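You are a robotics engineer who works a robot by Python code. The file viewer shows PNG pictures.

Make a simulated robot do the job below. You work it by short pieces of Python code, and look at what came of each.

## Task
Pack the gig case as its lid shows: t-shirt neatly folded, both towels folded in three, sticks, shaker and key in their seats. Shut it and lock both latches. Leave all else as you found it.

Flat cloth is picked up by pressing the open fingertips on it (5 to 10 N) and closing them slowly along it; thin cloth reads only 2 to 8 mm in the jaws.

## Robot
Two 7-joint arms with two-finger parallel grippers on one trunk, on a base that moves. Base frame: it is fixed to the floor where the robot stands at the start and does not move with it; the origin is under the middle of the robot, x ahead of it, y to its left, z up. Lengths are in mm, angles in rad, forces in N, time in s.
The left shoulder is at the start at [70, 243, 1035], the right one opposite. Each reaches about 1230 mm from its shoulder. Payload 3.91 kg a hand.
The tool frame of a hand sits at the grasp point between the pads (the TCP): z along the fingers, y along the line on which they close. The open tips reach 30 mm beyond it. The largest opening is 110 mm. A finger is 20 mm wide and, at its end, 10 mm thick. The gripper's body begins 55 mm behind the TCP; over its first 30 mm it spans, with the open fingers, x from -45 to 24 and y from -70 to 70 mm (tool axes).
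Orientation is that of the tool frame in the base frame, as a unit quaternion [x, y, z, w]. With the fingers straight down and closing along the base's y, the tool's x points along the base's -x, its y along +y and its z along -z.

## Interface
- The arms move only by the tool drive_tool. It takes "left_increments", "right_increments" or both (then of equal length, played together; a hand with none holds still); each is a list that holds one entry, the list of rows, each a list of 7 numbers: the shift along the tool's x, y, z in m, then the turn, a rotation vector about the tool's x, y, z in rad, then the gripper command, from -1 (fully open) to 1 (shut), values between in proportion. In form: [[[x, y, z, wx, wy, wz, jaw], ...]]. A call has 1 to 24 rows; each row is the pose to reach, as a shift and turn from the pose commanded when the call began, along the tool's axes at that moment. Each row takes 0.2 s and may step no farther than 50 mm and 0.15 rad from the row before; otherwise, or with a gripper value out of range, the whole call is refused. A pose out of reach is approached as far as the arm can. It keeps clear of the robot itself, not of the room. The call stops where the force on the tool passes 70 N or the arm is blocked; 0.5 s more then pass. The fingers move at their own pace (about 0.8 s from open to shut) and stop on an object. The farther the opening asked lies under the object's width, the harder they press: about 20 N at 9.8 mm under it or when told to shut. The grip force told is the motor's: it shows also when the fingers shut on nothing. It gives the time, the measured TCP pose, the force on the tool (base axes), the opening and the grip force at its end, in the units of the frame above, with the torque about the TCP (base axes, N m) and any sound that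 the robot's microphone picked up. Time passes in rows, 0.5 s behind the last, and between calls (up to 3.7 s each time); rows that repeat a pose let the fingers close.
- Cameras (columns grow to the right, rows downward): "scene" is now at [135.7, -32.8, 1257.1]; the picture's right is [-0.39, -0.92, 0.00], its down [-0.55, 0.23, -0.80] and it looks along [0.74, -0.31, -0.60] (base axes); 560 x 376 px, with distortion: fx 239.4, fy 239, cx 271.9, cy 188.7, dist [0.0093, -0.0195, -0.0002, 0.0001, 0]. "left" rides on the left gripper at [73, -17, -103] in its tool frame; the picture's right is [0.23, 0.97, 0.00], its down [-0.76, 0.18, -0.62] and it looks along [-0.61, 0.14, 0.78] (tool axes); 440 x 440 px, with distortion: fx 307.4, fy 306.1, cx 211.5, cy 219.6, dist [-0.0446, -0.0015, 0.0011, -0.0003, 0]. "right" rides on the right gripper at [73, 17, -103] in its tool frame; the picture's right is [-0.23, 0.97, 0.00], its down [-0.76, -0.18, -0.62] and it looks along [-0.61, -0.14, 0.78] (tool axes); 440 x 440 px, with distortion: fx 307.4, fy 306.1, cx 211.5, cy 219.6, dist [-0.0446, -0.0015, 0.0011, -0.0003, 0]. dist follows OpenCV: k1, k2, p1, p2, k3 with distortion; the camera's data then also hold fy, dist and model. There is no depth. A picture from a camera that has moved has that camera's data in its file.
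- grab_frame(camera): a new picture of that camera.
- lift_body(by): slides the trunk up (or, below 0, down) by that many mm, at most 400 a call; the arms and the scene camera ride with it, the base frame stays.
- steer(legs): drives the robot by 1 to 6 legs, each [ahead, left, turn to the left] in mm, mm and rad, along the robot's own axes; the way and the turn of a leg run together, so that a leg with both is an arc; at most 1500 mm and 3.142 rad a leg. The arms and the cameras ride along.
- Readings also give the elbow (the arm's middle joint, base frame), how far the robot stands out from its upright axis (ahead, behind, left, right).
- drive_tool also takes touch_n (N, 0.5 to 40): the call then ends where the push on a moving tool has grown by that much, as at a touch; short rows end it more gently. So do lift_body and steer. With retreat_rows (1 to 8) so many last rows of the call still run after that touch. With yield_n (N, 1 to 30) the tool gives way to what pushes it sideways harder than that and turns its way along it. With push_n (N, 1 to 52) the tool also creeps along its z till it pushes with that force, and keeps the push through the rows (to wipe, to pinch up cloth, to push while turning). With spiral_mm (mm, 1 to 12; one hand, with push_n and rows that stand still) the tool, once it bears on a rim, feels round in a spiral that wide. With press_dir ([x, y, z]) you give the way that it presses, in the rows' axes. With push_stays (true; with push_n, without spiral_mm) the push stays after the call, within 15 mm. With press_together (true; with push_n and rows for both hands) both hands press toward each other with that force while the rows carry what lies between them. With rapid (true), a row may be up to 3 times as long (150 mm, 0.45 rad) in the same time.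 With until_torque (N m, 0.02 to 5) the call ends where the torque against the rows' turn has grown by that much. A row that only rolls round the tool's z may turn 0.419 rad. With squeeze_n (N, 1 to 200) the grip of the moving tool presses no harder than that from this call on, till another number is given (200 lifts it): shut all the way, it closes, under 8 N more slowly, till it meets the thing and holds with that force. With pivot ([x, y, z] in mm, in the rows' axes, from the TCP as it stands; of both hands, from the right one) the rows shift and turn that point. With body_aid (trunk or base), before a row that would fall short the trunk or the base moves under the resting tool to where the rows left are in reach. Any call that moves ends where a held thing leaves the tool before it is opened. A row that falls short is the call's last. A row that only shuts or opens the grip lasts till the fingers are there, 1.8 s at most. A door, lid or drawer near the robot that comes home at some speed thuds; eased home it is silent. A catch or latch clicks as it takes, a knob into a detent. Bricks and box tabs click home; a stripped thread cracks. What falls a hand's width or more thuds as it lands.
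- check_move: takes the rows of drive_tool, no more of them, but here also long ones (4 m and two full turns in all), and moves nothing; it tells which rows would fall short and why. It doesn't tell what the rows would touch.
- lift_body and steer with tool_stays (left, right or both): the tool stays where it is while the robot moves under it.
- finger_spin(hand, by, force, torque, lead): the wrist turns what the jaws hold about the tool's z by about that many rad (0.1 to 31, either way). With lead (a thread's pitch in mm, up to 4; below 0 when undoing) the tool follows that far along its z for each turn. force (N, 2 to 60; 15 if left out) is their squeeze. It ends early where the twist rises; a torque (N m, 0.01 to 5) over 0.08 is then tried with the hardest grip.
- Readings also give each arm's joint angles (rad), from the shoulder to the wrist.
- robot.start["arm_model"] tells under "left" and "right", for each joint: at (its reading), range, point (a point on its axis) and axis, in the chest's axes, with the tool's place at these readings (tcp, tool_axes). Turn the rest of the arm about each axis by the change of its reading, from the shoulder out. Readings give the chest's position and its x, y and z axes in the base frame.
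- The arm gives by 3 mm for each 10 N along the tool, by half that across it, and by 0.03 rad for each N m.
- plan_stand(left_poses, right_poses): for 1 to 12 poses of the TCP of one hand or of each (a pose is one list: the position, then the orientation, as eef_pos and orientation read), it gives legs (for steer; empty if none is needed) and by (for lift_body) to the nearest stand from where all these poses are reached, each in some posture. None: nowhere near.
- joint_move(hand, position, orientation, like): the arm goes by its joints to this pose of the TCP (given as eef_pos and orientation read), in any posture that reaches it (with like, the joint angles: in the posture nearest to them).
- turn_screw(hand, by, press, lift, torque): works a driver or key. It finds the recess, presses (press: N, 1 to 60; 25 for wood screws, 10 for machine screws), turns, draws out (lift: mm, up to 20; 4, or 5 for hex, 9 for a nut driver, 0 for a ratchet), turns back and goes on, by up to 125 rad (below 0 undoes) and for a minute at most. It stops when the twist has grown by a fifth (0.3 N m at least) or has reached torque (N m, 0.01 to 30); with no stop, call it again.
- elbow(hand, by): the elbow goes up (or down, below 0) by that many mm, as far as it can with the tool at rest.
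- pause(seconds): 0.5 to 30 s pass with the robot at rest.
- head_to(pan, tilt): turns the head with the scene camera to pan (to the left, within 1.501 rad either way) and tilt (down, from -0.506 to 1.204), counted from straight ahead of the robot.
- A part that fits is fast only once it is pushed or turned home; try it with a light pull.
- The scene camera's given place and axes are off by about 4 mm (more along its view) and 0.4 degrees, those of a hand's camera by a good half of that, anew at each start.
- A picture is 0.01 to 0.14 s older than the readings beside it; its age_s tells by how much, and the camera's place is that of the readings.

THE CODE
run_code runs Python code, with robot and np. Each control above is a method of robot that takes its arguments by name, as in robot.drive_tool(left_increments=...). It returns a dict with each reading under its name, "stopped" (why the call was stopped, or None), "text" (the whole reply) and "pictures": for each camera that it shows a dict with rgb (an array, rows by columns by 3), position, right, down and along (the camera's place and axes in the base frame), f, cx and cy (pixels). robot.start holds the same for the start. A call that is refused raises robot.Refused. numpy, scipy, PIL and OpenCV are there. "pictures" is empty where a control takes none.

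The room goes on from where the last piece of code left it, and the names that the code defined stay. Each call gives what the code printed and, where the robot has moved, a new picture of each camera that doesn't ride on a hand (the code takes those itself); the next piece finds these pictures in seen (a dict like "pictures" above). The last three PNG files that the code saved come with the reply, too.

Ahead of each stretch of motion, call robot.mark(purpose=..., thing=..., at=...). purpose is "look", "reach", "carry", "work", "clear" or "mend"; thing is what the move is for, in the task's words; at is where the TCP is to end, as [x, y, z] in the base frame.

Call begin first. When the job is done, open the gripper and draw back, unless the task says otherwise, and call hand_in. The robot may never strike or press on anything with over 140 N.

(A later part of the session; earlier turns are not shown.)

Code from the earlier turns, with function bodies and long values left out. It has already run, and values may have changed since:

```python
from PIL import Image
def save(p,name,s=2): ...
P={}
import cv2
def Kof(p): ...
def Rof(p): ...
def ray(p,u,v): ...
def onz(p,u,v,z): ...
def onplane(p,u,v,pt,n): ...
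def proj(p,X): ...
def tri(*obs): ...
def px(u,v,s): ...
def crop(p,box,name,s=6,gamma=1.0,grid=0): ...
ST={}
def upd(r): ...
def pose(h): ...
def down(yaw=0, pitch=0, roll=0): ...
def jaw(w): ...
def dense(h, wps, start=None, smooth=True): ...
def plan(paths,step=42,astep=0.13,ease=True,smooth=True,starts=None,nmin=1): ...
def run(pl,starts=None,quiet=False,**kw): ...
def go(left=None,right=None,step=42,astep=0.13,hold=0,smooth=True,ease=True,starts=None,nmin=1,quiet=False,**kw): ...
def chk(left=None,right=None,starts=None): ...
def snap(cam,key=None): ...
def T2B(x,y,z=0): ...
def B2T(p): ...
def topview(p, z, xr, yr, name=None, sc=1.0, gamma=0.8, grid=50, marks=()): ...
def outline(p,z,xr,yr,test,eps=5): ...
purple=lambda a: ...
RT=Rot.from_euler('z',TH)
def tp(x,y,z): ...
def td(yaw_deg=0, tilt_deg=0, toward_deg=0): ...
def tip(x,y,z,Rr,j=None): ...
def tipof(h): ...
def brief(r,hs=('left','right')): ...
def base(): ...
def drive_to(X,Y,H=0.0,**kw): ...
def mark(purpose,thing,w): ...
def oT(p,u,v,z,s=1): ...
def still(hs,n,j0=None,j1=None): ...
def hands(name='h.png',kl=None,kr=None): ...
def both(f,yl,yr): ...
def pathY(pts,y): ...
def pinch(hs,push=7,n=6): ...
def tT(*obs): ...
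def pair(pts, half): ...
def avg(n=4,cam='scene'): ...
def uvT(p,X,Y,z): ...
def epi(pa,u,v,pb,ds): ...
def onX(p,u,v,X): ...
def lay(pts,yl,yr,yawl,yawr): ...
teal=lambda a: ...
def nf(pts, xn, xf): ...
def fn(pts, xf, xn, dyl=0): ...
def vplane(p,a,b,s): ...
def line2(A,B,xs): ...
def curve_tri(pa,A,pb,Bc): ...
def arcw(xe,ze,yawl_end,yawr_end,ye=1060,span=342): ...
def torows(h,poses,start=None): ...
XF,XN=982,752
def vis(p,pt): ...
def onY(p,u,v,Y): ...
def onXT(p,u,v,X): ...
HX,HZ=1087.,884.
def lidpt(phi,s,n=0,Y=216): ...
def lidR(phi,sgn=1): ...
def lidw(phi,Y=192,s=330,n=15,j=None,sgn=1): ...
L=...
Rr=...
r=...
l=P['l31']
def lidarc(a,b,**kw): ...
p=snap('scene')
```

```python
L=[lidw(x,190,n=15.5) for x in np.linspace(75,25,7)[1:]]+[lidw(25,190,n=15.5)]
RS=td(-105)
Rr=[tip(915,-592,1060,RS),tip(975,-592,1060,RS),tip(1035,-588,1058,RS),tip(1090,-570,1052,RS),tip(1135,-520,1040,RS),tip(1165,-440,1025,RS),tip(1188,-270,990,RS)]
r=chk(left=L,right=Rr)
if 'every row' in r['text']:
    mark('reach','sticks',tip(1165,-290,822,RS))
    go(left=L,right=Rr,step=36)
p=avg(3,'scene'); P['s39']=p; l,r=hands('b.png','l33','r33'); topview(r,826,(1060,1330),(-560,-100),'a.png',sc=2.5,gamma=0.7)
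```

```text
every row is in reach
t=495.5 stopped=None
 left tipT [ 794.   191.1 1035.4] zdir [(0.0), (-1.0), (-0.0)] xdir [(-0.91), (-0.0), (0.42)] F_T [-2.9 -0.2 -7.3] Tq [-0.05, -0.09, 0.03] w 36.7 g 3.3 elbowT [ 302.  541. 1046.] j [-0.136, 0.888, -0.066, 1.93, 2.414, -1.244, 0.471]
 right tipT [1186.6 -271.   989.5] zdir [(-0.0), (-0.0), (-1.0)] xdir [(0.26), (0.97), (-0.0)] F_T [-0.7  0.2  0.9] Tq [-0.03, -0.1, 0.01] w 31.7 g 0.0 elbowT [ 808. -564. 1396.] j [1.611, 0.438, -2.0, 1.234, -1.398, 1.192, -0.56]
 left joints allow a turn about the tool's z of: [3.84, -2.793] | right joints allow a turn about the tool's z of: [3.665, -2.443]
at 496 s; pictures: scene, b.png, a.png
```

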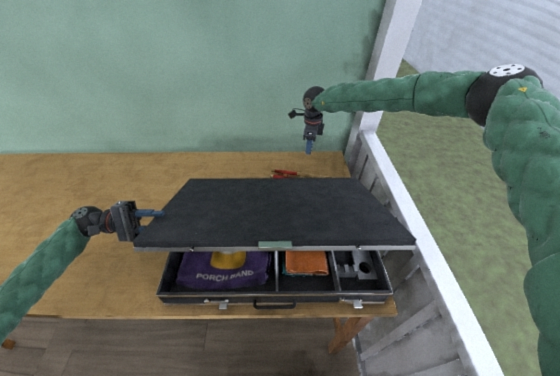

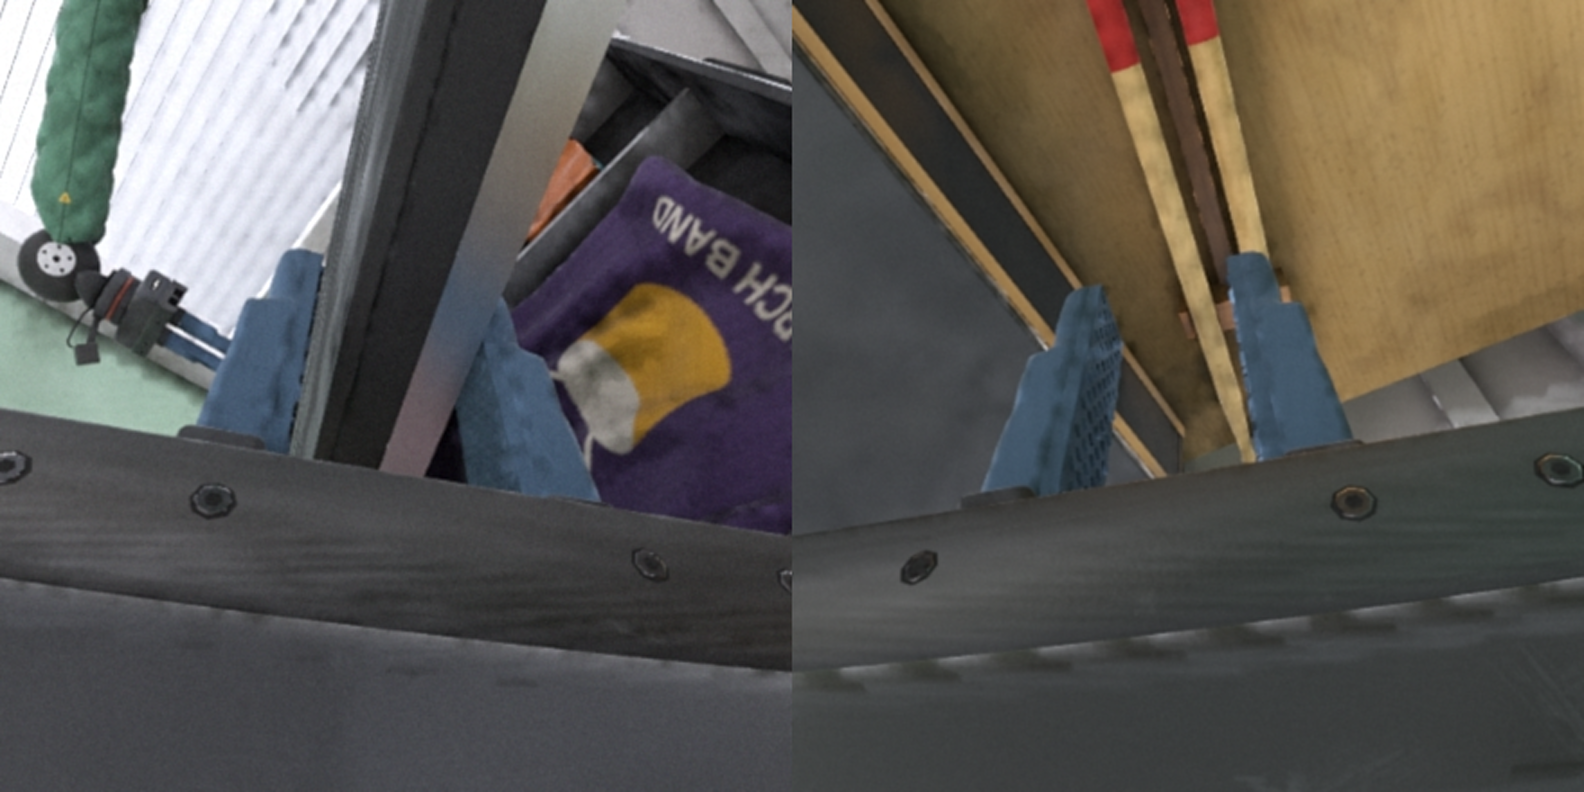

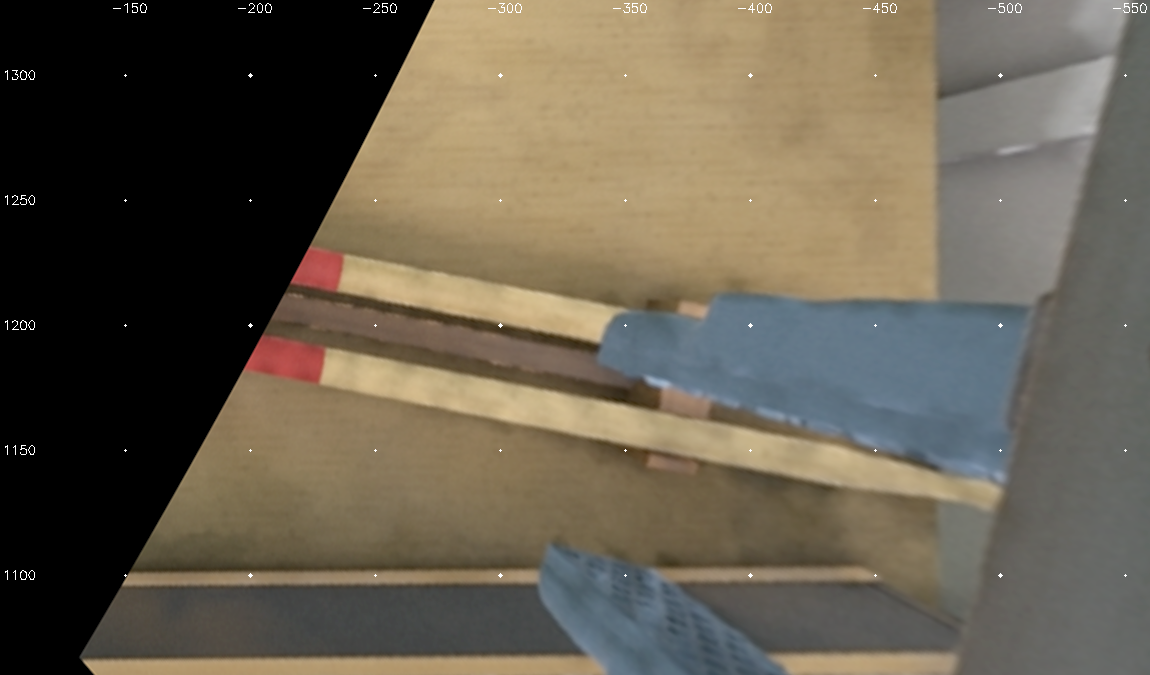

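```python
r=avg(4,'right'); P['r33']=r
crop(r,(150,0,300,270),'a.png',s=4,gamma=0.8,grid=10)
crop(P['s39'],(260,160,330,190),'b.png',s=16,gamma=0.8,grid=5)
def edges(p,v,u0,u1,test):
    a=np.asarray(p['rgb']).astype(float)[v-1:v+2,u0:u1].mean(0); return a
print('band2',tT((r,186,37.2),(P['l31'],146.3,180.5)),tT((r,186,37.2),(P['l9'],45.5,12.8)),tT((r,186,37.2),(P['l31'],146.3,180.5),(P['l9'],45.5,12.8)))
print('band1',tT((r,228.3,23),(P['l9'],32,10.5)),tT((r,228.3,23),(P['l8'],148,26.5)))
for z in (822,826,830,834): print(z,'tips',oT(P['l31'],174,145.5,z),oT(P['l31'],164.5,138.5,z),'butts',oT(P['l9'],33.5,22.5,z),oT(P['l9'],19.5,20,z))
```

```text
band2 ([1183.0, -228.6, 836.7], [3.0, 3.0]) ([1181.5, -229.2, 832.2], [3.9, 3.9]) ([1181.1, -229.8, 833.8], [4.7, 2.4, 3.6])
band1 ([1218.2, -236.2, 832.4], [2.7, 2.7]) ([1215.9, -236.8, 832.0], [5.1, 5.1])
822 tips [1128.9 -506.1  822. ] [1164.8 -528.   822. ] butts [1206.4 -146.2  822. ] [1243.2 -154.6  822. ]
826 tips [1129.5 -497.8  826. ] [1165.1 -519.5  826. ] butts [1205.  -130.5  826. ] [1241.2 -138.8  826. ]
830 tips [1130.2 -489.5  830. ] [1165.4 -511.   830. ] butts [1203.5 -114.8  830. ] [1239.2 -123.   830. ]
834 tips [1130.8 -481.1  834. ] [1165.7 -502.4  834. ] butts [1202.   -99.1  834. ] [1237.2 -107.2  834. ]
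at 496 s; pictures: a.png, b.png
```

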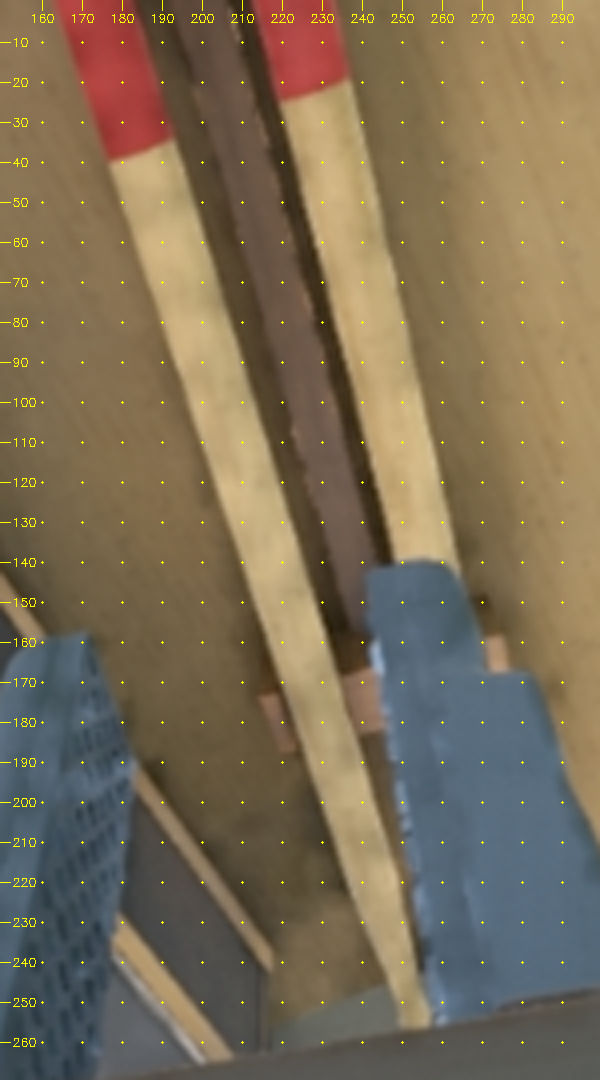

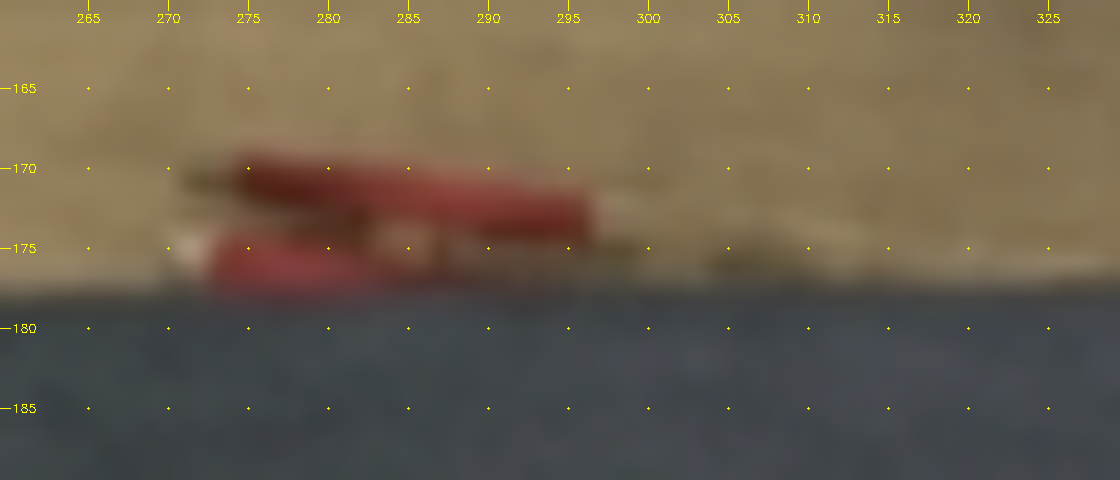

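```python
r=P['r33']
for nm,a,b in (('near',(184.7,37),(217.7,140)),('far',(228,22.5),(254.7,130))):
    A=oT(r,*a,830);B=oT(r,*b,830); d=(B-A)/np.linalg.norm(B-A); print(nm,A,B,np.degrees(np.arctan2(d[1],d[0])).round(1),'grip',(A+63*d).round(1))
print('butt1 scene',oT(P['s39'],270.7,171,830),'band',oT(P['s39'],296.5,173,830), tT((P['s39'],296.5,173),(r,228,22.5)))
crop(P['r29'],(280,0,440,100),'a.png',s=9,gamma=0.9,grid=10)
crop(P['s38'],(320,205,385,290),'b.png',s=12,gamma=0.9,grid=5)
for k in ('r3','r11'): print(k,B2T(P[k]['position']))
Image.fromarray(cv2.resize(np.hstack([P['r3']['rgb'],P['r11']['rgb']]).astype(np.uint8),None,fx=1.8,fy=1.8,interpolation=cv2.INTER_CUBIC)).save('c.png')
```

```text
near [1184.3 -228.3  830. ] [1166.  -323.3  830. ] -100.9 grip [1172.4 -290.2  830. ]
far [1220.8 -235.8  830. ] [1203.2 -331.1  830. ] -100.5 grip [1209.4 -297.7  830. ]
butt1 scene [1233.2 -117.4  830. ] band [1218.5 -239.4  830. ] ([1220.8, -237.8, 827.9], [1.9, 1.9])
r3 [ 763.9 -116.4 1192.4]
r11 [ 832.  -377.9 1192.9]
at 496 s; pictures: a.png, b.png, c.png
```

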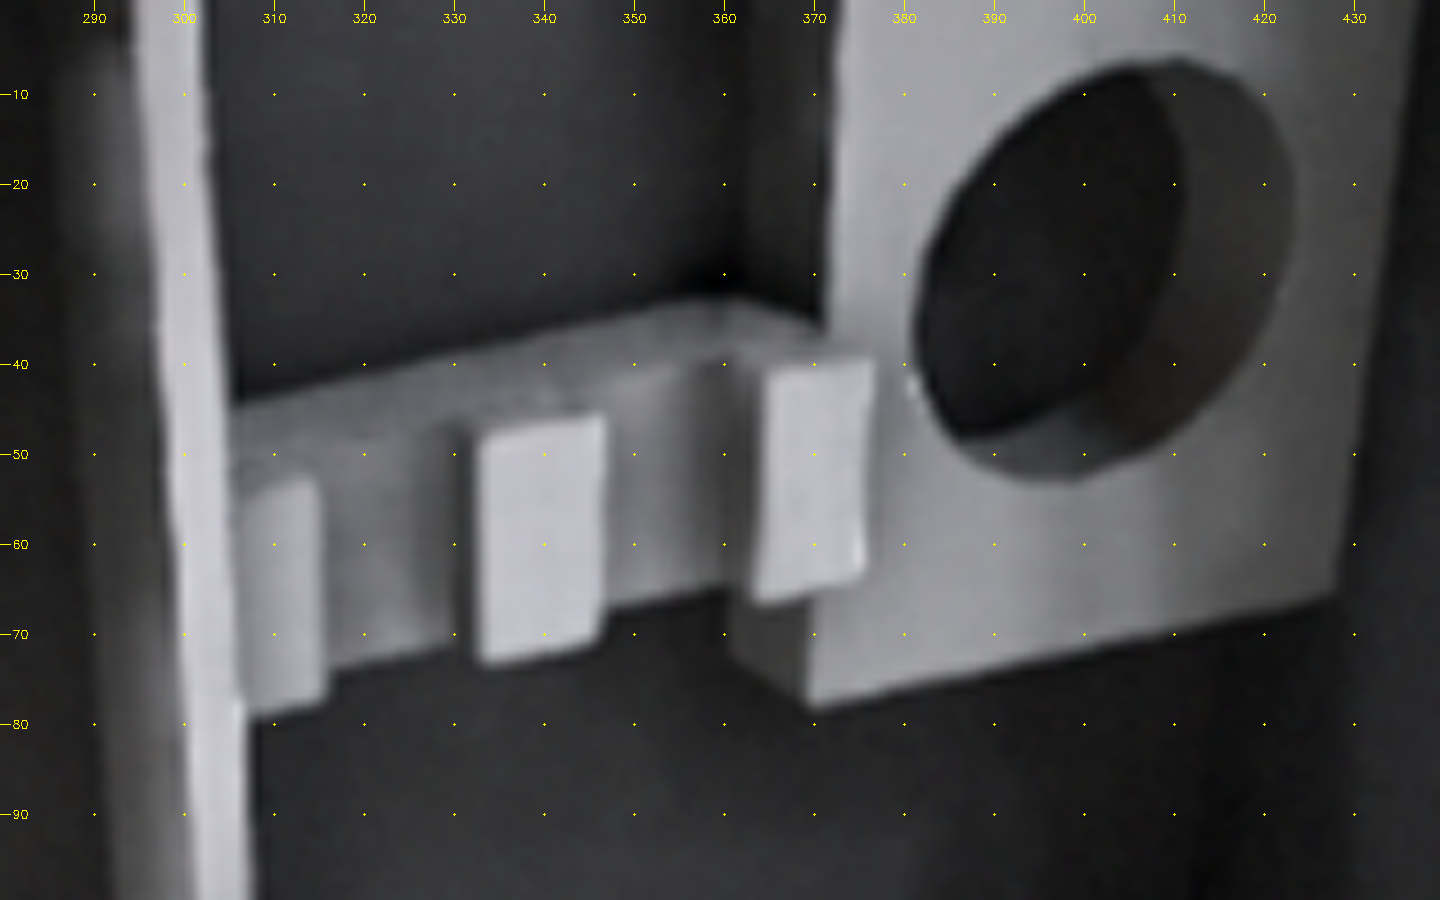

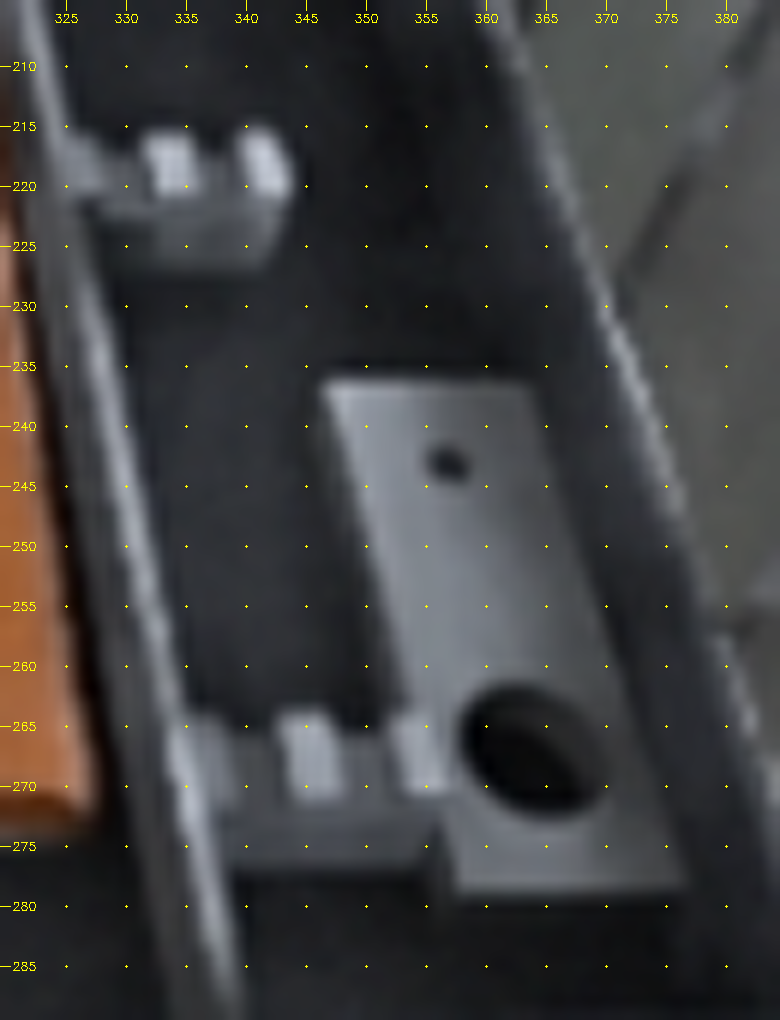

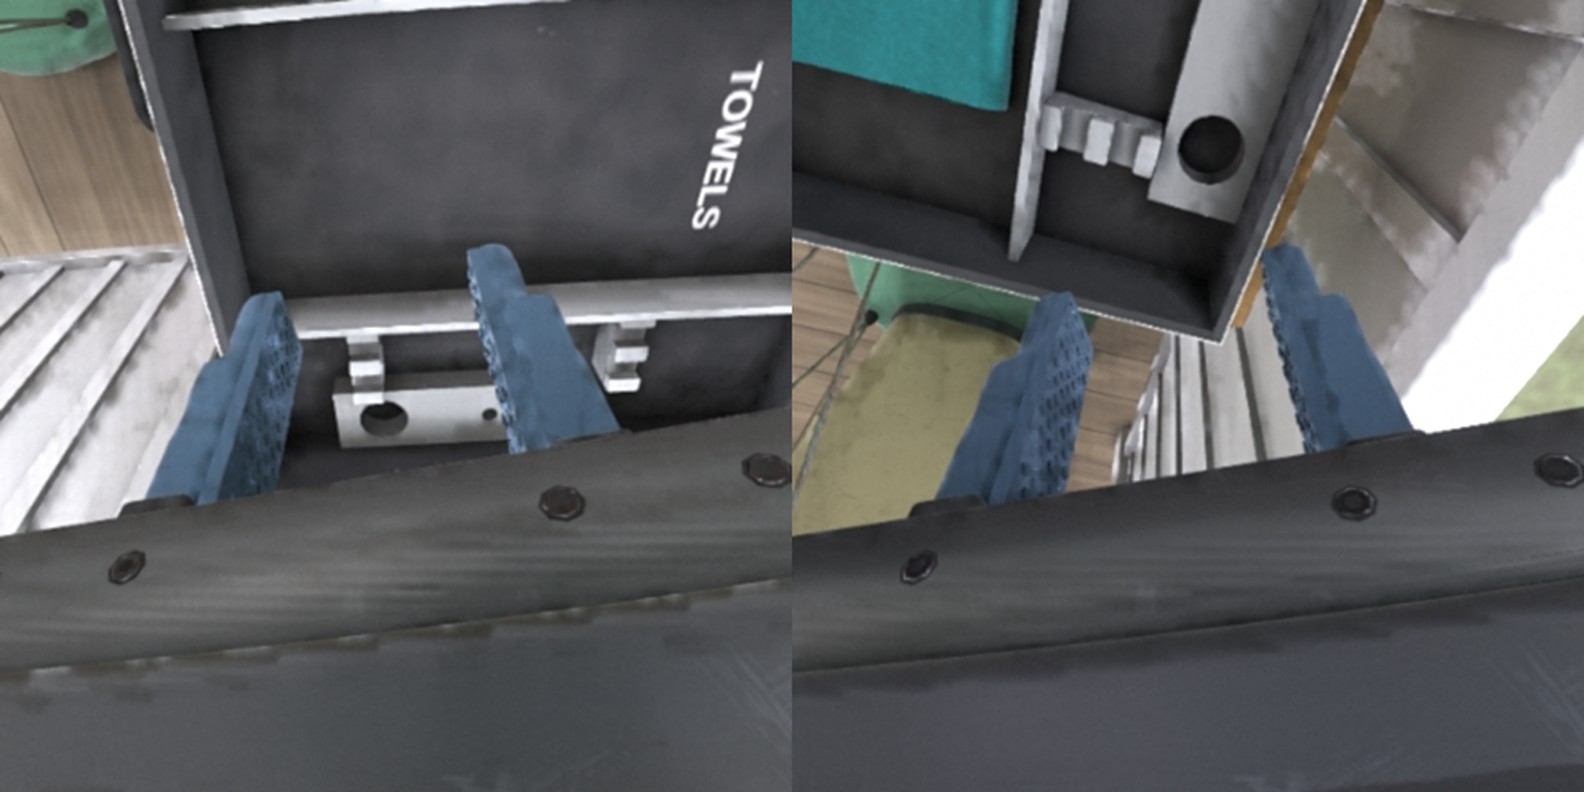

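```python
crop(P['r11'],(120,30,270,150),'a.png',s=9,gamma=0.9,grid=10)
crop(P['r3'],(175,170,375,255),'b.png',s=7,gamma=0.9,grid=10)
a,b,c,s=P['r29'],P['r11'],P['r3'],P['s38']
print('postB',tT((a,339.7,59.5),(b,170.3,78.5)),tT((a,339.7,59.5),(b,170.3,78.5),(s,345.5,267.3)))
print('postC',tT((a,370,53),(b,197.5,86.5)),tT((a,370,53),(b,197.5,86.5),(s,354.5,267.3)))
print('hole',tT((a,402.3,29.8),(b,232.5,82.7)),tT((a,402.3,29.8),(b,232.5,82.7),(s,363.8,267.2)))
print('block corner',tT((a,369.7,78),(b,198,110.5)))
```

```text
postB ([740.0, -360.8, 849.3], [0.4, 0.4]) ([739.3, -362.1, 848.4], [1.2, 1.3, 2.3])
postC ([739.9, -390.5, 848.1], [0.2, 0.2]) ([739.3, -391.9, 847.5], [1.2, 1.3, 2.4])
hole ([751.5, -427.0, 833.9], [0.4, 0.4]) ([749.4, -430.5, 827.3], [1.0, 2.5, 2.7])
block corner ([709.5, -398.9, 831.4], [0.7, 0.7])
at 496 s; pictures: a.png, b.png
```

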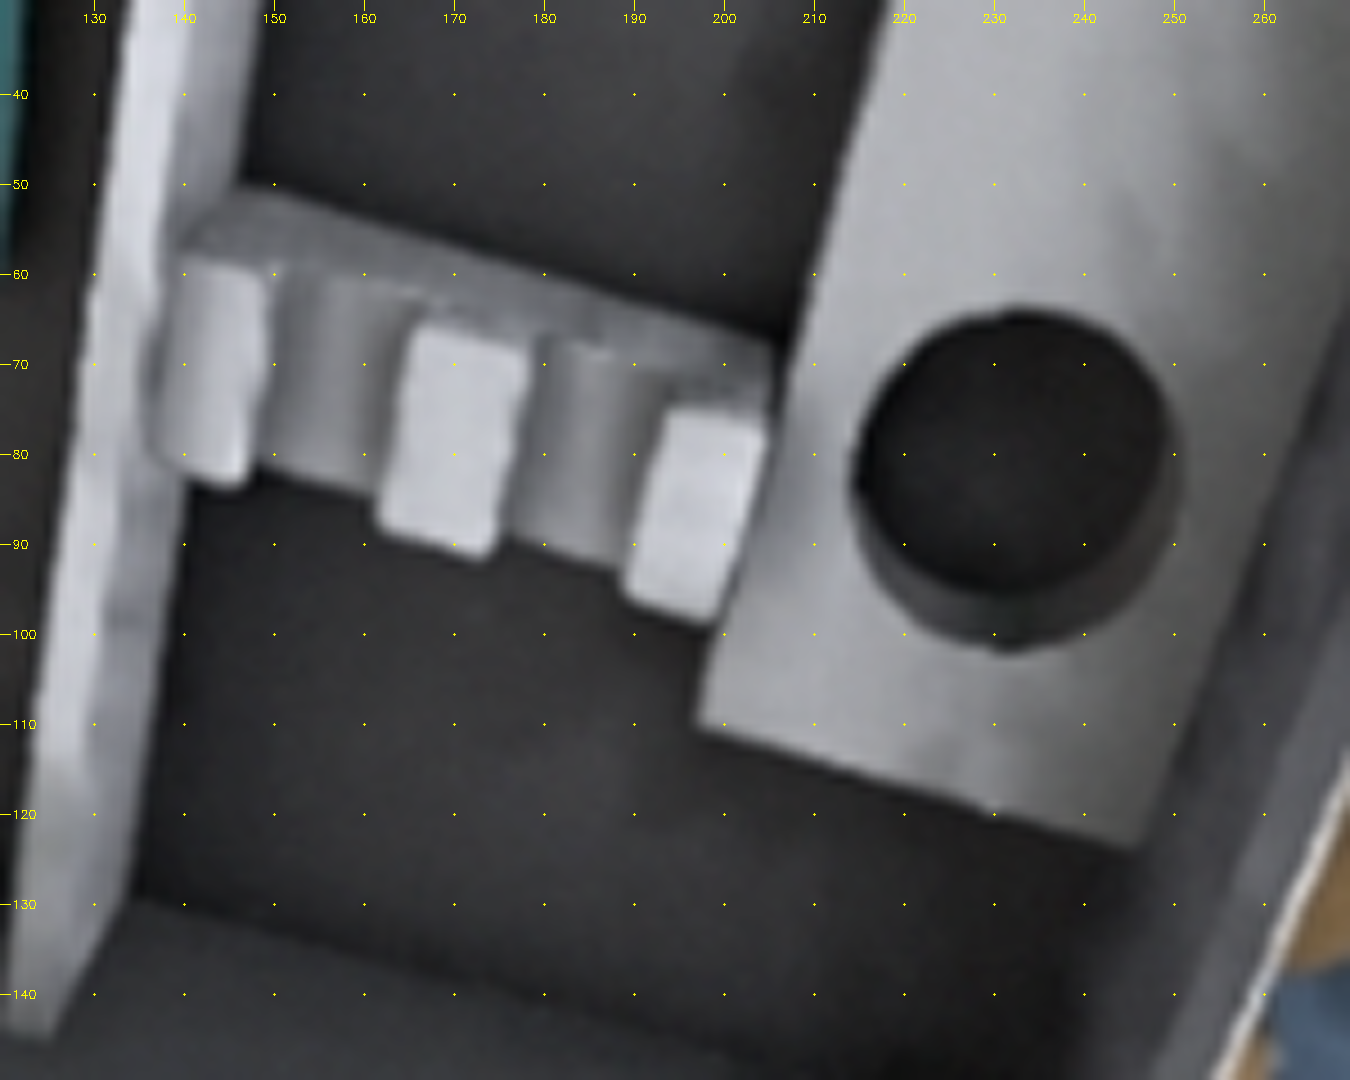

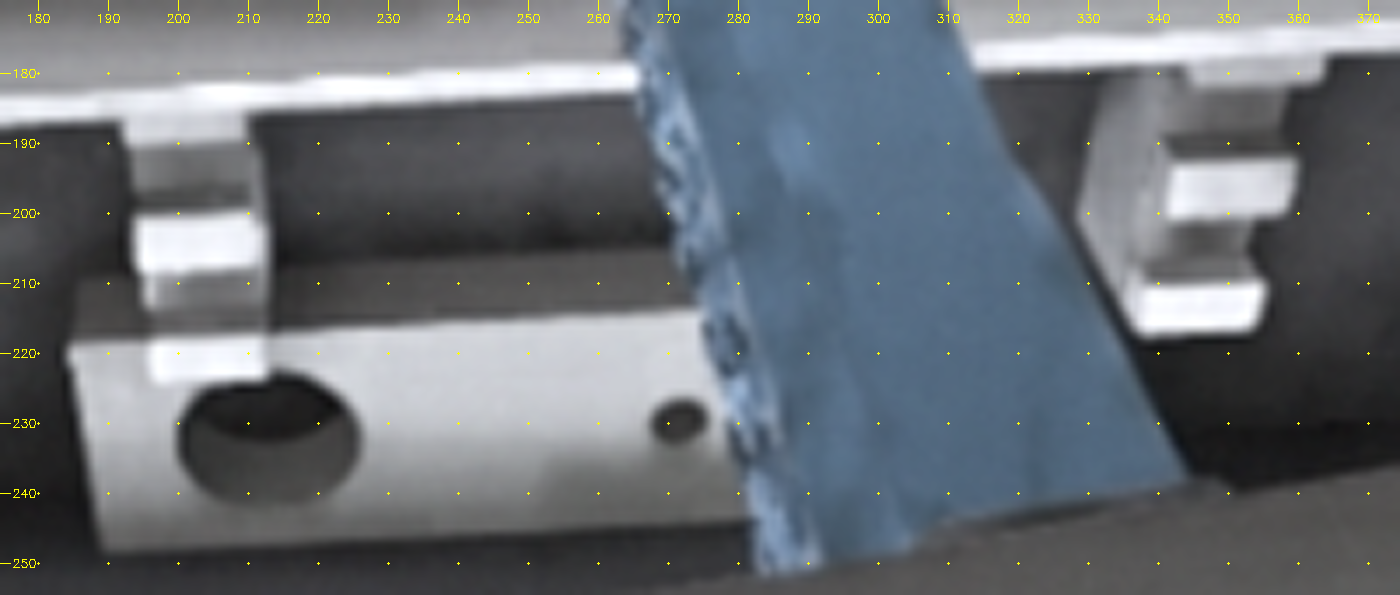

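```python
for nm,p,pts in (('r29',a,((315.3,65),(333,60.5),(346.5,58),(364,54),(376,52))),('r11',b,((148.3,71.5),(163.5,76.7),(176.3,80),(191.3,85),(202.5,88.5)))):
    print(nm,[oT(p,u,v,849)[:2].round(1).tolist() for u,v in pts])
print('divider',[oT(b,u,v,863)[:2].round(1).tolist() for u,v in ((130,60),(137,60))],[oT(a,u,v,863)[:2].round(1).tolist() for u,v in ((298,50),(305,50))],tT((a,304,148),(b,122,144.5)))
print('divider base',oT(b,146,50,812),oT(b,134,129,812))
# slot floor: near edge of the slot floor seen in both
print('slot floor',tT((a,354,66),(b,182.5,91)), [oT(b,182.5,91,z).round(1).tolist() for z in (834,837,840)],oT(b,168,90,849))
print('rear post B',oT(c,350.3,196,849),'front',oT(c,203,204,849),'rear C',oT(c,345.5,213.5,849),'front C',oT(c,204.3,221,849))
print('scene rear B',oT(s,333.7,218.3,849),'front B',oT(s,345.5,267.3,849))
print('key hole',oT(c,271.5,229.7,832),oT(s,356.8,243.2,832),'shaker hole',oT(c,213,232,832),oT(s,363.8,267.2,832),oT(b,232.5,82.7,832),oT(a,402.3,29.8,832))
print('dia',np.linalg.norm(oT(b,214.2,81,832)-oT(b,251,84,832)),np.linalg.norm(oT(c,267.3,230,832)-oT(c,275.7,229.5,832)))
```

```text
r29 [[740.2, -337.0], [740.7, -354.3], [740.3, -367.4], [740.6, -384.3], [740.1, -395.8]]
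r11 [[739.9, -337.2], [739.3, -353.5], [739.9, -367.2], [739.4, -383.7], [739.4, -396.1]]
divider [[749.2, -319.7], [751.1, -326.3]] [[760.4, -318.2], [759.0, -324.6]] ([651.1, -321.3, 850.3], [1.3, 1.3])
divider base [ 751.8 -326.4  812. ] [ 655.5 -327.2  812. ]
slot floor ([730.1, -376.2, 845.9], [0.3, 0.3]) [[726.2, -376.1, 834.0], [727.1, -376.1, 837.0], [728.0, -376.1, 840.0]] [ 727.2 -360.9  849. ]
rear post B [ 939.2 -358.4  849. ] front [ 738.6 -360.1  849. ] rear C [ 938.9 -388.5  849. ] front C [ 738.2 -390.1  849. ]
scene rear B [ 938.  -362.4  849. ] front B [ 738.6 -364.2  849. ]
key hole [ 839.  -427.1  832. ] [ 838.3 -430.9  832. ] shaker hole [ 748.8 -426.3  832. ] [ 746.5 -431.3  832. ] [ 750.6 -427.4  832. ] [ 751.5 -428.   832. ]
dia 41.319746949312844 12.906929585154272
at 496 s; pictures: none, as the robot has not moved
```

```python
RS=td(-100.6)
w=[tip(1206,-294,900,RS,jaw(28)),tip(1209.4,-297.7,860,RS,jaw(27)),tip(1209.4,-297.7,823,RS,jaw(27))]
r=chk(right=w)
if 'every row' in r['text']:
    go(right=w,step=36)
    P['r34']=snap('right')
    if not ST['stopped'] and abs(ST['right_wrist_force'][2])<4:
        r=upd(robot.drive_tool(**still(('right',),1,None,1.0))); brief(r,('right',))
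P['r35']=snap('right')
Image.fromarray(cv2.resize(np.hstack([P['r34']['rgb'],P['r35']['rgb']]).astype(np.uint8),None,fx=1.8,fy=1.8,interpolation=cv2.INTER_CUBIC)).save('b.png')
```

```text
every row is in reach
t=497.1 stopped=None
 right tipT [1210.3 -298.9  821.8] zdir [(-0.0), (-0.01), (-1.0)] xdir [(0.19), (0.98), (-0.01)] F_T [-0.1  0.5  0.9] Tq [-0.08, -0.03, 0.02] w 28.4 g 0.0 elbowT [ 813. -517. 1282.] j [1.389, 0.347, -1.99, 0.948, -1.431, 1.079, -0.78]
 right joints allow a turn about the tool's z of: [3.84, -2.094]
t=497.9 stopped=None
 right tipT [1209.6 -298.7  821.9] zdir [(-0.0), (-0.01), (-1.0)] xdir [(0.18), (0.98), (-0.01)] F_T [-0.2  0.7  1.2] Tq [-0.09, -0.05, 0.02] w 13.7 g 20.0 elbowT [ 813. -517. 1282.] j [1.389, 0.349, -1.99, 0.949, -1.433, 1.079, -0.787]
 right joints allow a turn about the tool's z of: [3.84, -2.094]
at 498 s; pictures: scene, b.png
```

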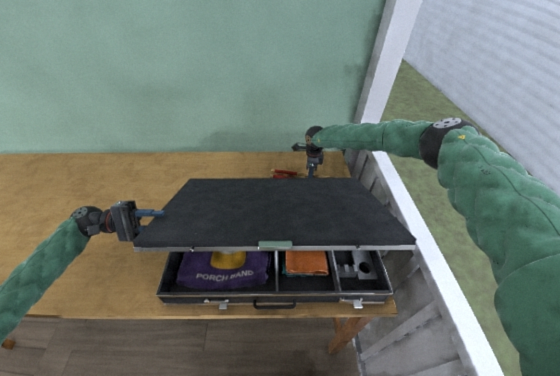

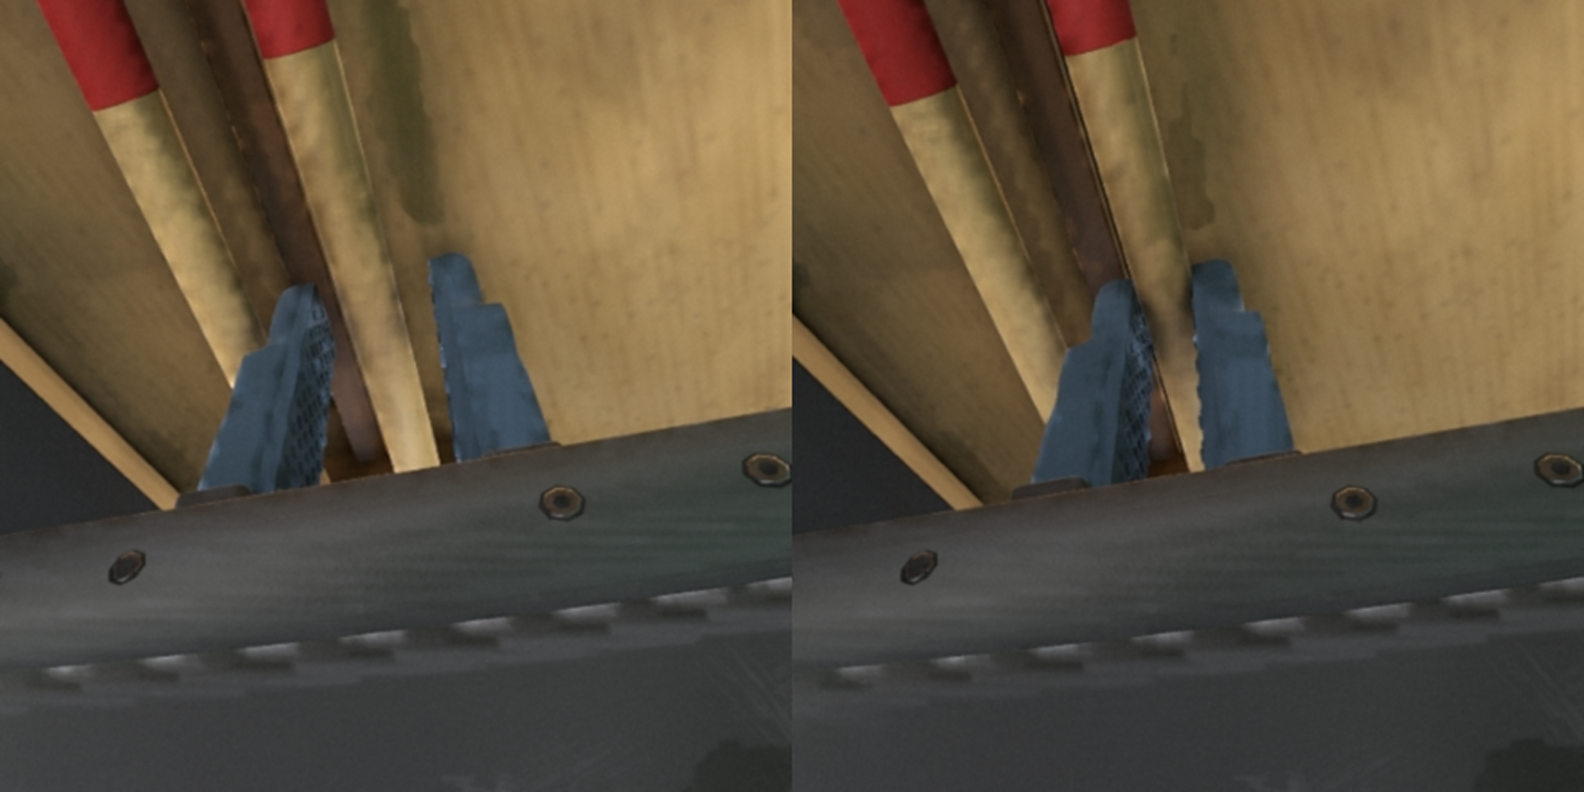

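```python
print('near band',tT((P['r33'],184.7,37),(P['r34'],127/1.8-0.2,99/1.8-0.2)),'far band',tT((P['r33'],228,22.5),(P['r34'],299/1.8-0.2,50/1.8-0.2)))
def stick_out(x0,y0,phi0,ys,R0_):
    Rr=[tip(x0,y0,870,R0_),tip(1192,-350,985,td(-95)),tip(1125,-480,1050,td(-58)),tip(1020,-585,1055,td(-18)),tip(930,-598,1045,td(0.4)),
        tip(880,-598,1030,td(0.4)),tip(856,-585,1010,td(0.4)),tip(848,-480,965,td(0.4)),tip(847,ys,900,td(0.4))]
    L=[lidw(x,190,n=15.5) for x in (phi0,phi0,phi0,phi0,phi0+0.25*(88-phi0),phi0+0.5*(88-phi0),phi0+0.78*(88-phi0),88,88)]
    return dict(left=L,right=Rr)
W=stick_out(1209.5,-298.5,25,-346,td(-100.6))
# keep the lid hand exactly on its arc: plan in lid angle
def go_lid(phis,right,step=40,astep=0.14,**kw):
    L=[lidw(x,190,n=15.5) for x in phis]
    pl=plan(dict(left=L,right=right),step,astep)
    out=[]
    for p,Rr,j in pl['left']:
        M=(RT.inv()*Rr).as_matrix(); ph=np.degrees(np.arctan2(M[2,0],-M[0,0])); w=lidw(ph,190,n=15.5); out.append((w[0],w[1],j))
    pl['left']=out
    return run(pl,**kw)
r=chk(**W)
if 'every row' in r['text']:
    mark('carry','sticks',tip(847,-346,838,td(0.4)))
    go_lid([25,25,25,25,41,57,74,88,88],W['right'])
p=avg(3,'scene'); P['s40']=p; l,r=hands('b.png','l36','r36'); crop(p,(300,160,410,300),'a.png',s=7,gamma=0.8,grid=10)
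```

```text
near band ([1183.9, -228.7, 827.3], [0.1, 0.1]) far band ([1220.8, -236.1, 827.4], [0.0, 0.0])
every row is in reach
t=505.6 stopped=None
 left tipT [1093.2  188.7 1214.6] zdir [(0.0), (-1.0), (0.0)] xdir [(-0.04), (0.0), (1.0)] F_T [-0.1  0.4 -0.8] Tq [-0.11, -0.03, 0.02] w 34.9 g 0.0 elbowT [ 598.  508. 1141.] j [0.77, 0.833, -0.585, 1.414, 2.52, -1.307, 1.745]
 right tipT [ 847.7 -344.   899.8] zdir [(0.0), (0.0), (-1.0)] xdir [(-1.0), (-0.01), (-0.0)] F_T [-0.1  0.3  0.2] Tq [-0.05, -0.02, 0.02] w 13.7 g 20.0 elbowT [ 672. -759. 1357.] j [1.527, 0.878, -2.08, 2.077, -1.892, 1.108, -1.871]
 left joints allow a turn about the tool's z of: [5.061, -1.396] | right joints allow a turn about the tool's z of: [5.061, -1.222]
at 506 s; pictures: scene, b.png, a.png
```

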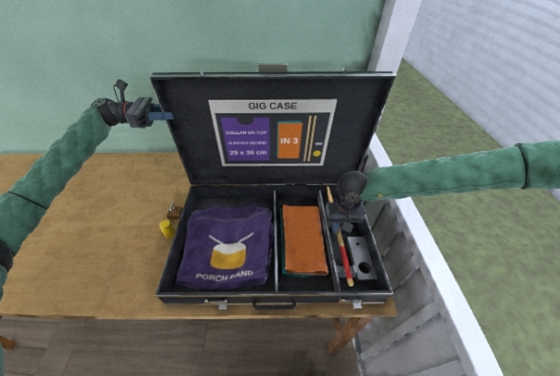

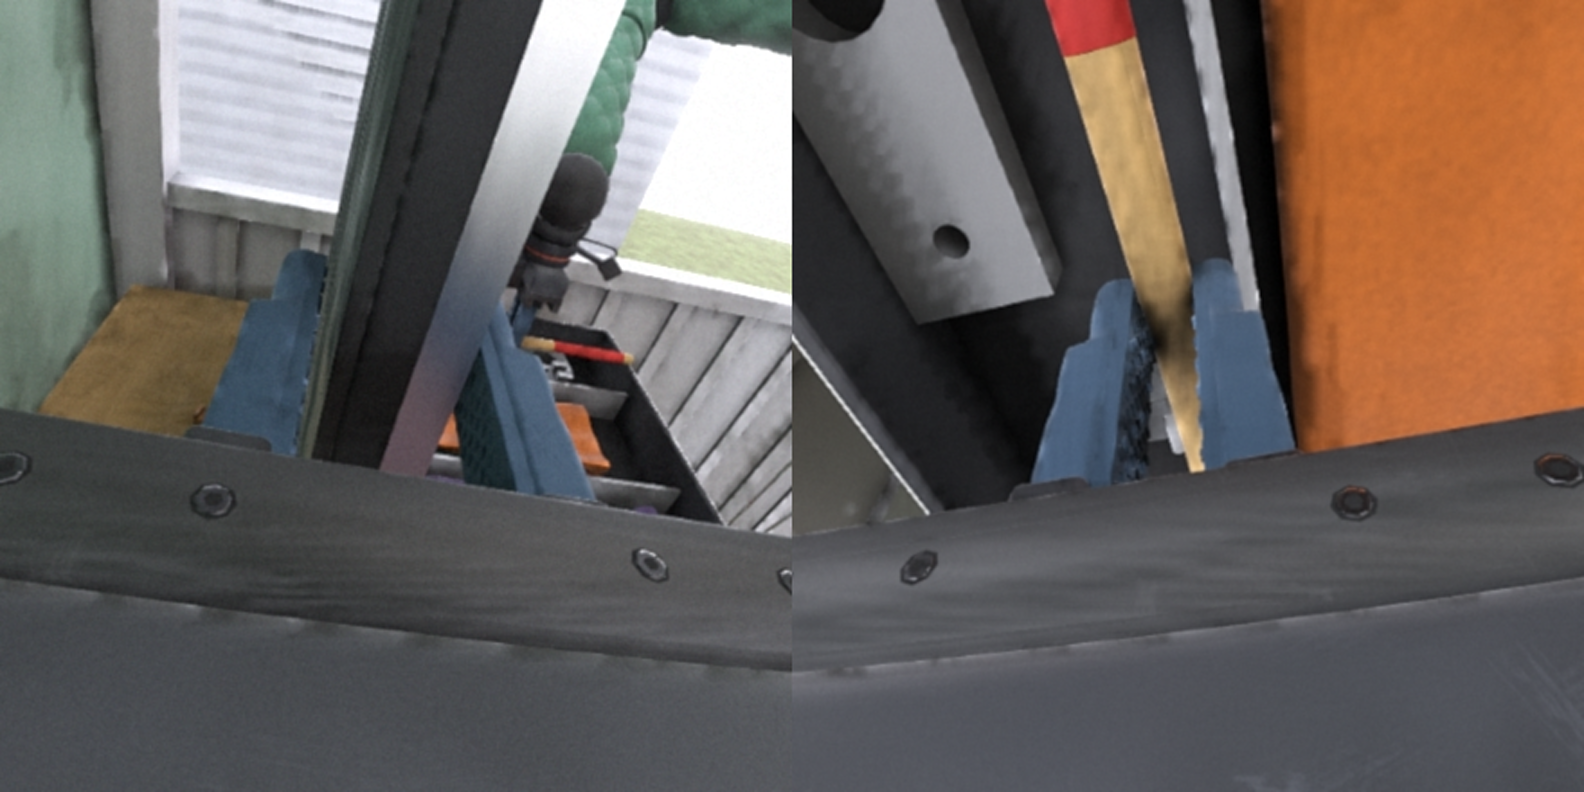

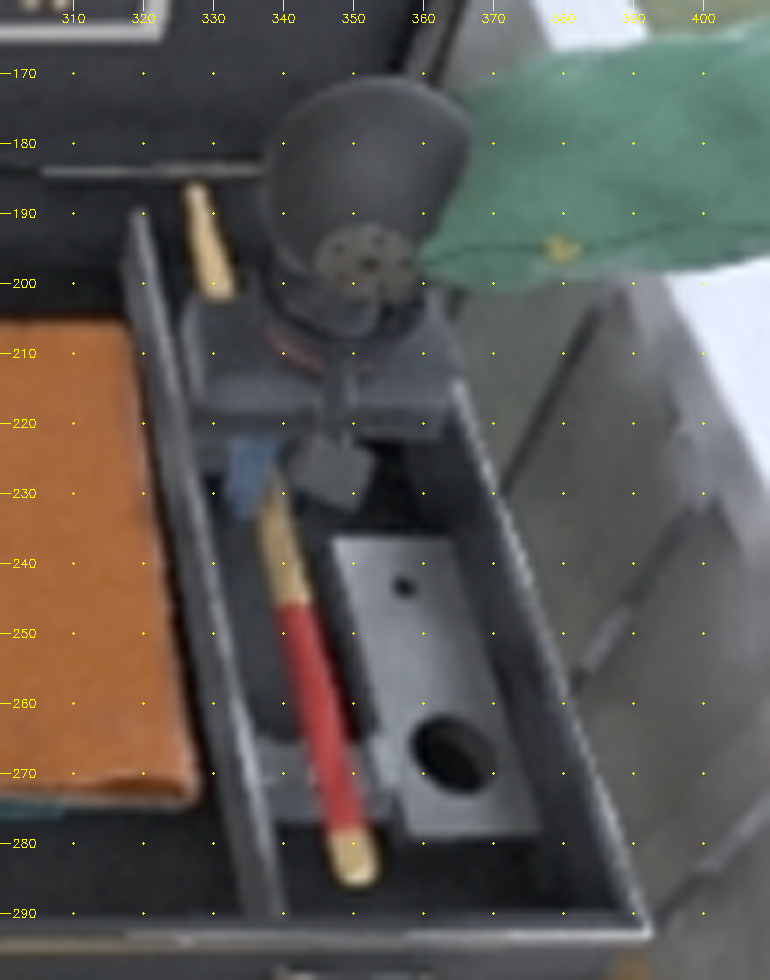

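```python
p=P['s40']; r=P['r36']
print('butt',oT(p,350.5,285.8,903),'tip',oT(p,327,185.5,905.3),'band end',oT(p,341.7,245.5,908))
print('front rim inner',oT(p,360,290,884),'rear',oT(p,330,185.5,884))
print('band r',oT(r,(1101-792)/1.8,47/1.8,905.3))
crop(r,(40,0,290,260),'a.png',s=4,gamma=0.8,grid=10)
topview(r,862,(740,960),(-470,-290),'b.png',sc=4,grid=10)
```

```text
butt [ 657.2 -347.6  903. ] tip [1061.8 -346.3  905.3] band end [ 785.8 -347.9  908. ]
front rim inner [ 652.2 -378.9  884. ] rear [1082.5 -365.9  884. ]
band r [ 783.6 -344.6  905.3]
at 506 s; pictures: a.png, b.png
```

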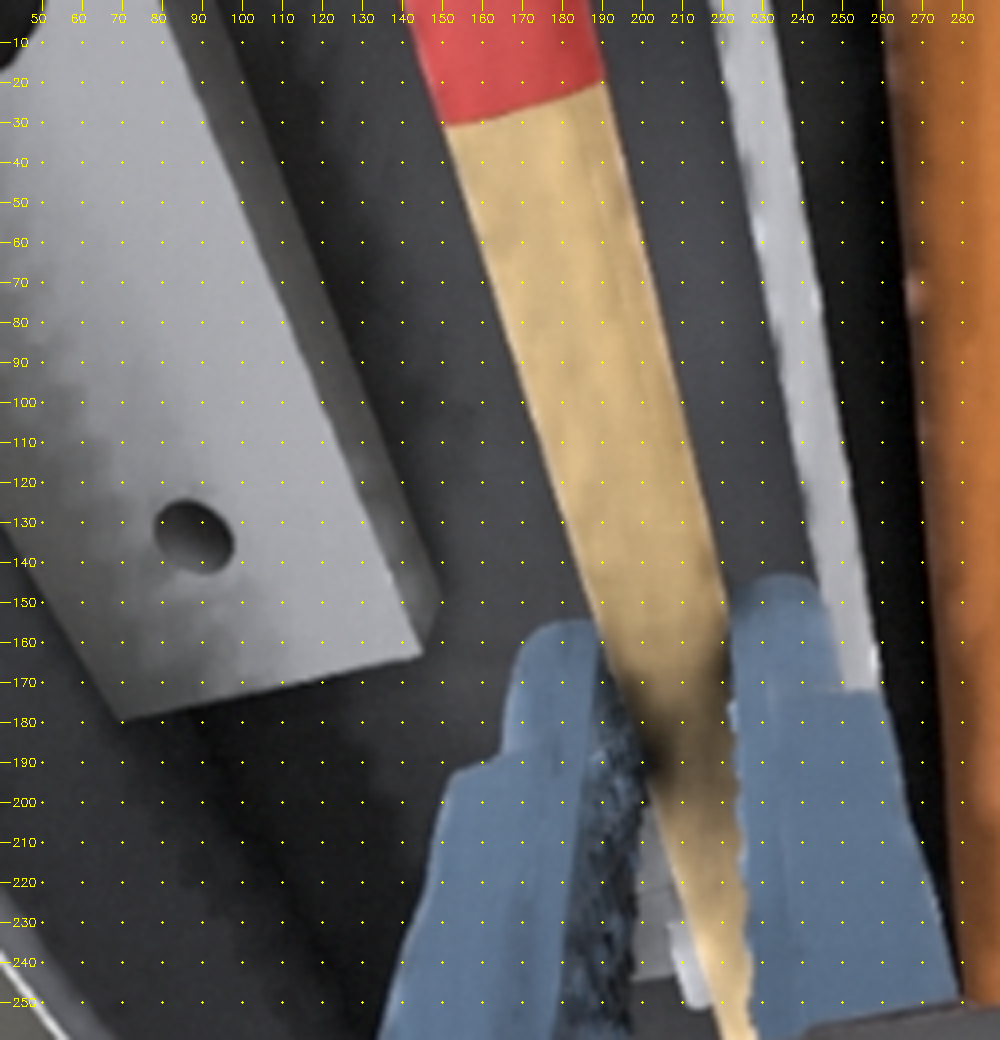

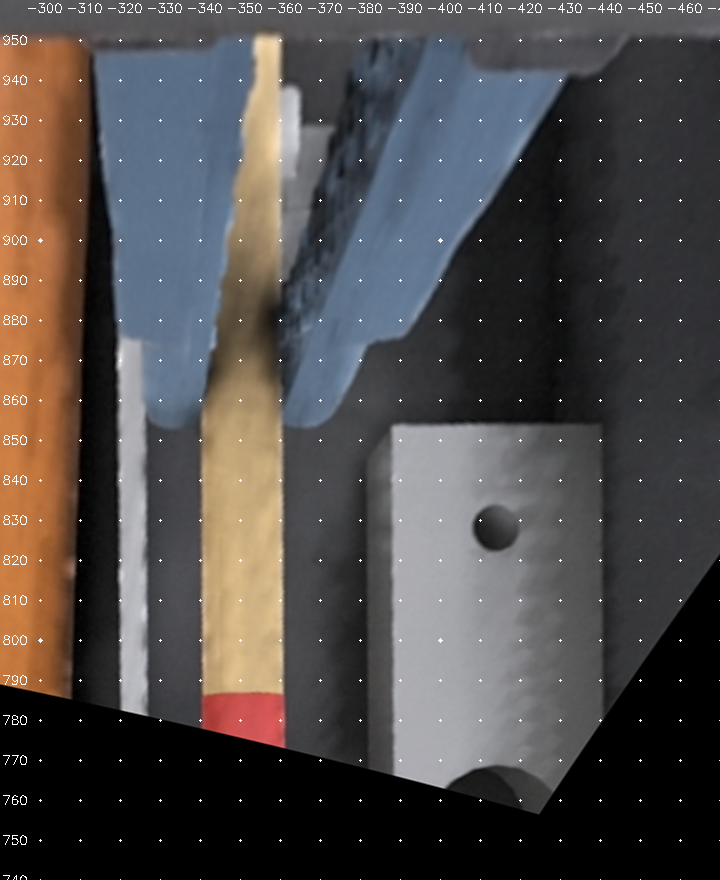

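```python
RQ=td(0.4,4,90)
go(right=[tip(852,-345.6,872,RQ),tip(852,-345.4,856,RQ)],step=25)
go(right=[tip(852,-345.4,832,RQ)],step=5,touch_n=3)
p=avg(3,'scene'); P['s41']=p; r=snap('right','r37'); crop(p,(300,170,410,300),'a.png',s=7,gamma=0.8,grid=10); save(r,'b.png',2)
```

```text
t=506.7 stopped=None
 right tipT [ 851.6 -346.1  855.5] zdir [(0.0), (0.07), (-1.0)] xdir [(-1.0), (-0.01), (-0.0)] F_T [-0.2  0.5  0.5] Tq [-0.06, -0.04, 0.02] w 13.7 g 20.1 elbowT [ 667. -760. 1331.] j [1.454, 0.881, -2.075, 2.018, -1.913, 1.011, -1.918]
 right joints allow a turn about the tool's z of: [5.061, -1.047]
t=508.3 stopped=stopped in row 5 (right hand): the force on the tool changed by as much as was asked; the commanded pose now lies on the row's line, as far along as the tool got
 right tipT [ 852.  -345.5  841.9] zdir [(-0.0), (0.07), (-1.0)] xdir [(-1.0), (-0.01), (0.0)] F_T [-0.3  0.4  0.5] Tq [-0.03, -0.05, 0.0] w 13.7 g 20.8 elbowT [ 670. -758. 1323.] j [1.435, 0.873, -2.079, 2.0, -1.925, 0.995, -1.916]
 right joints allow a turn about the tool's z of: [5.061, -1.222] | stopped in row 5 (right hand): the force on the tool changed by as much as was asked; the commanded pose now lies on the row's line, as far along as the tool got
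at 508 s; pictures: scene, a.png, b.png
```

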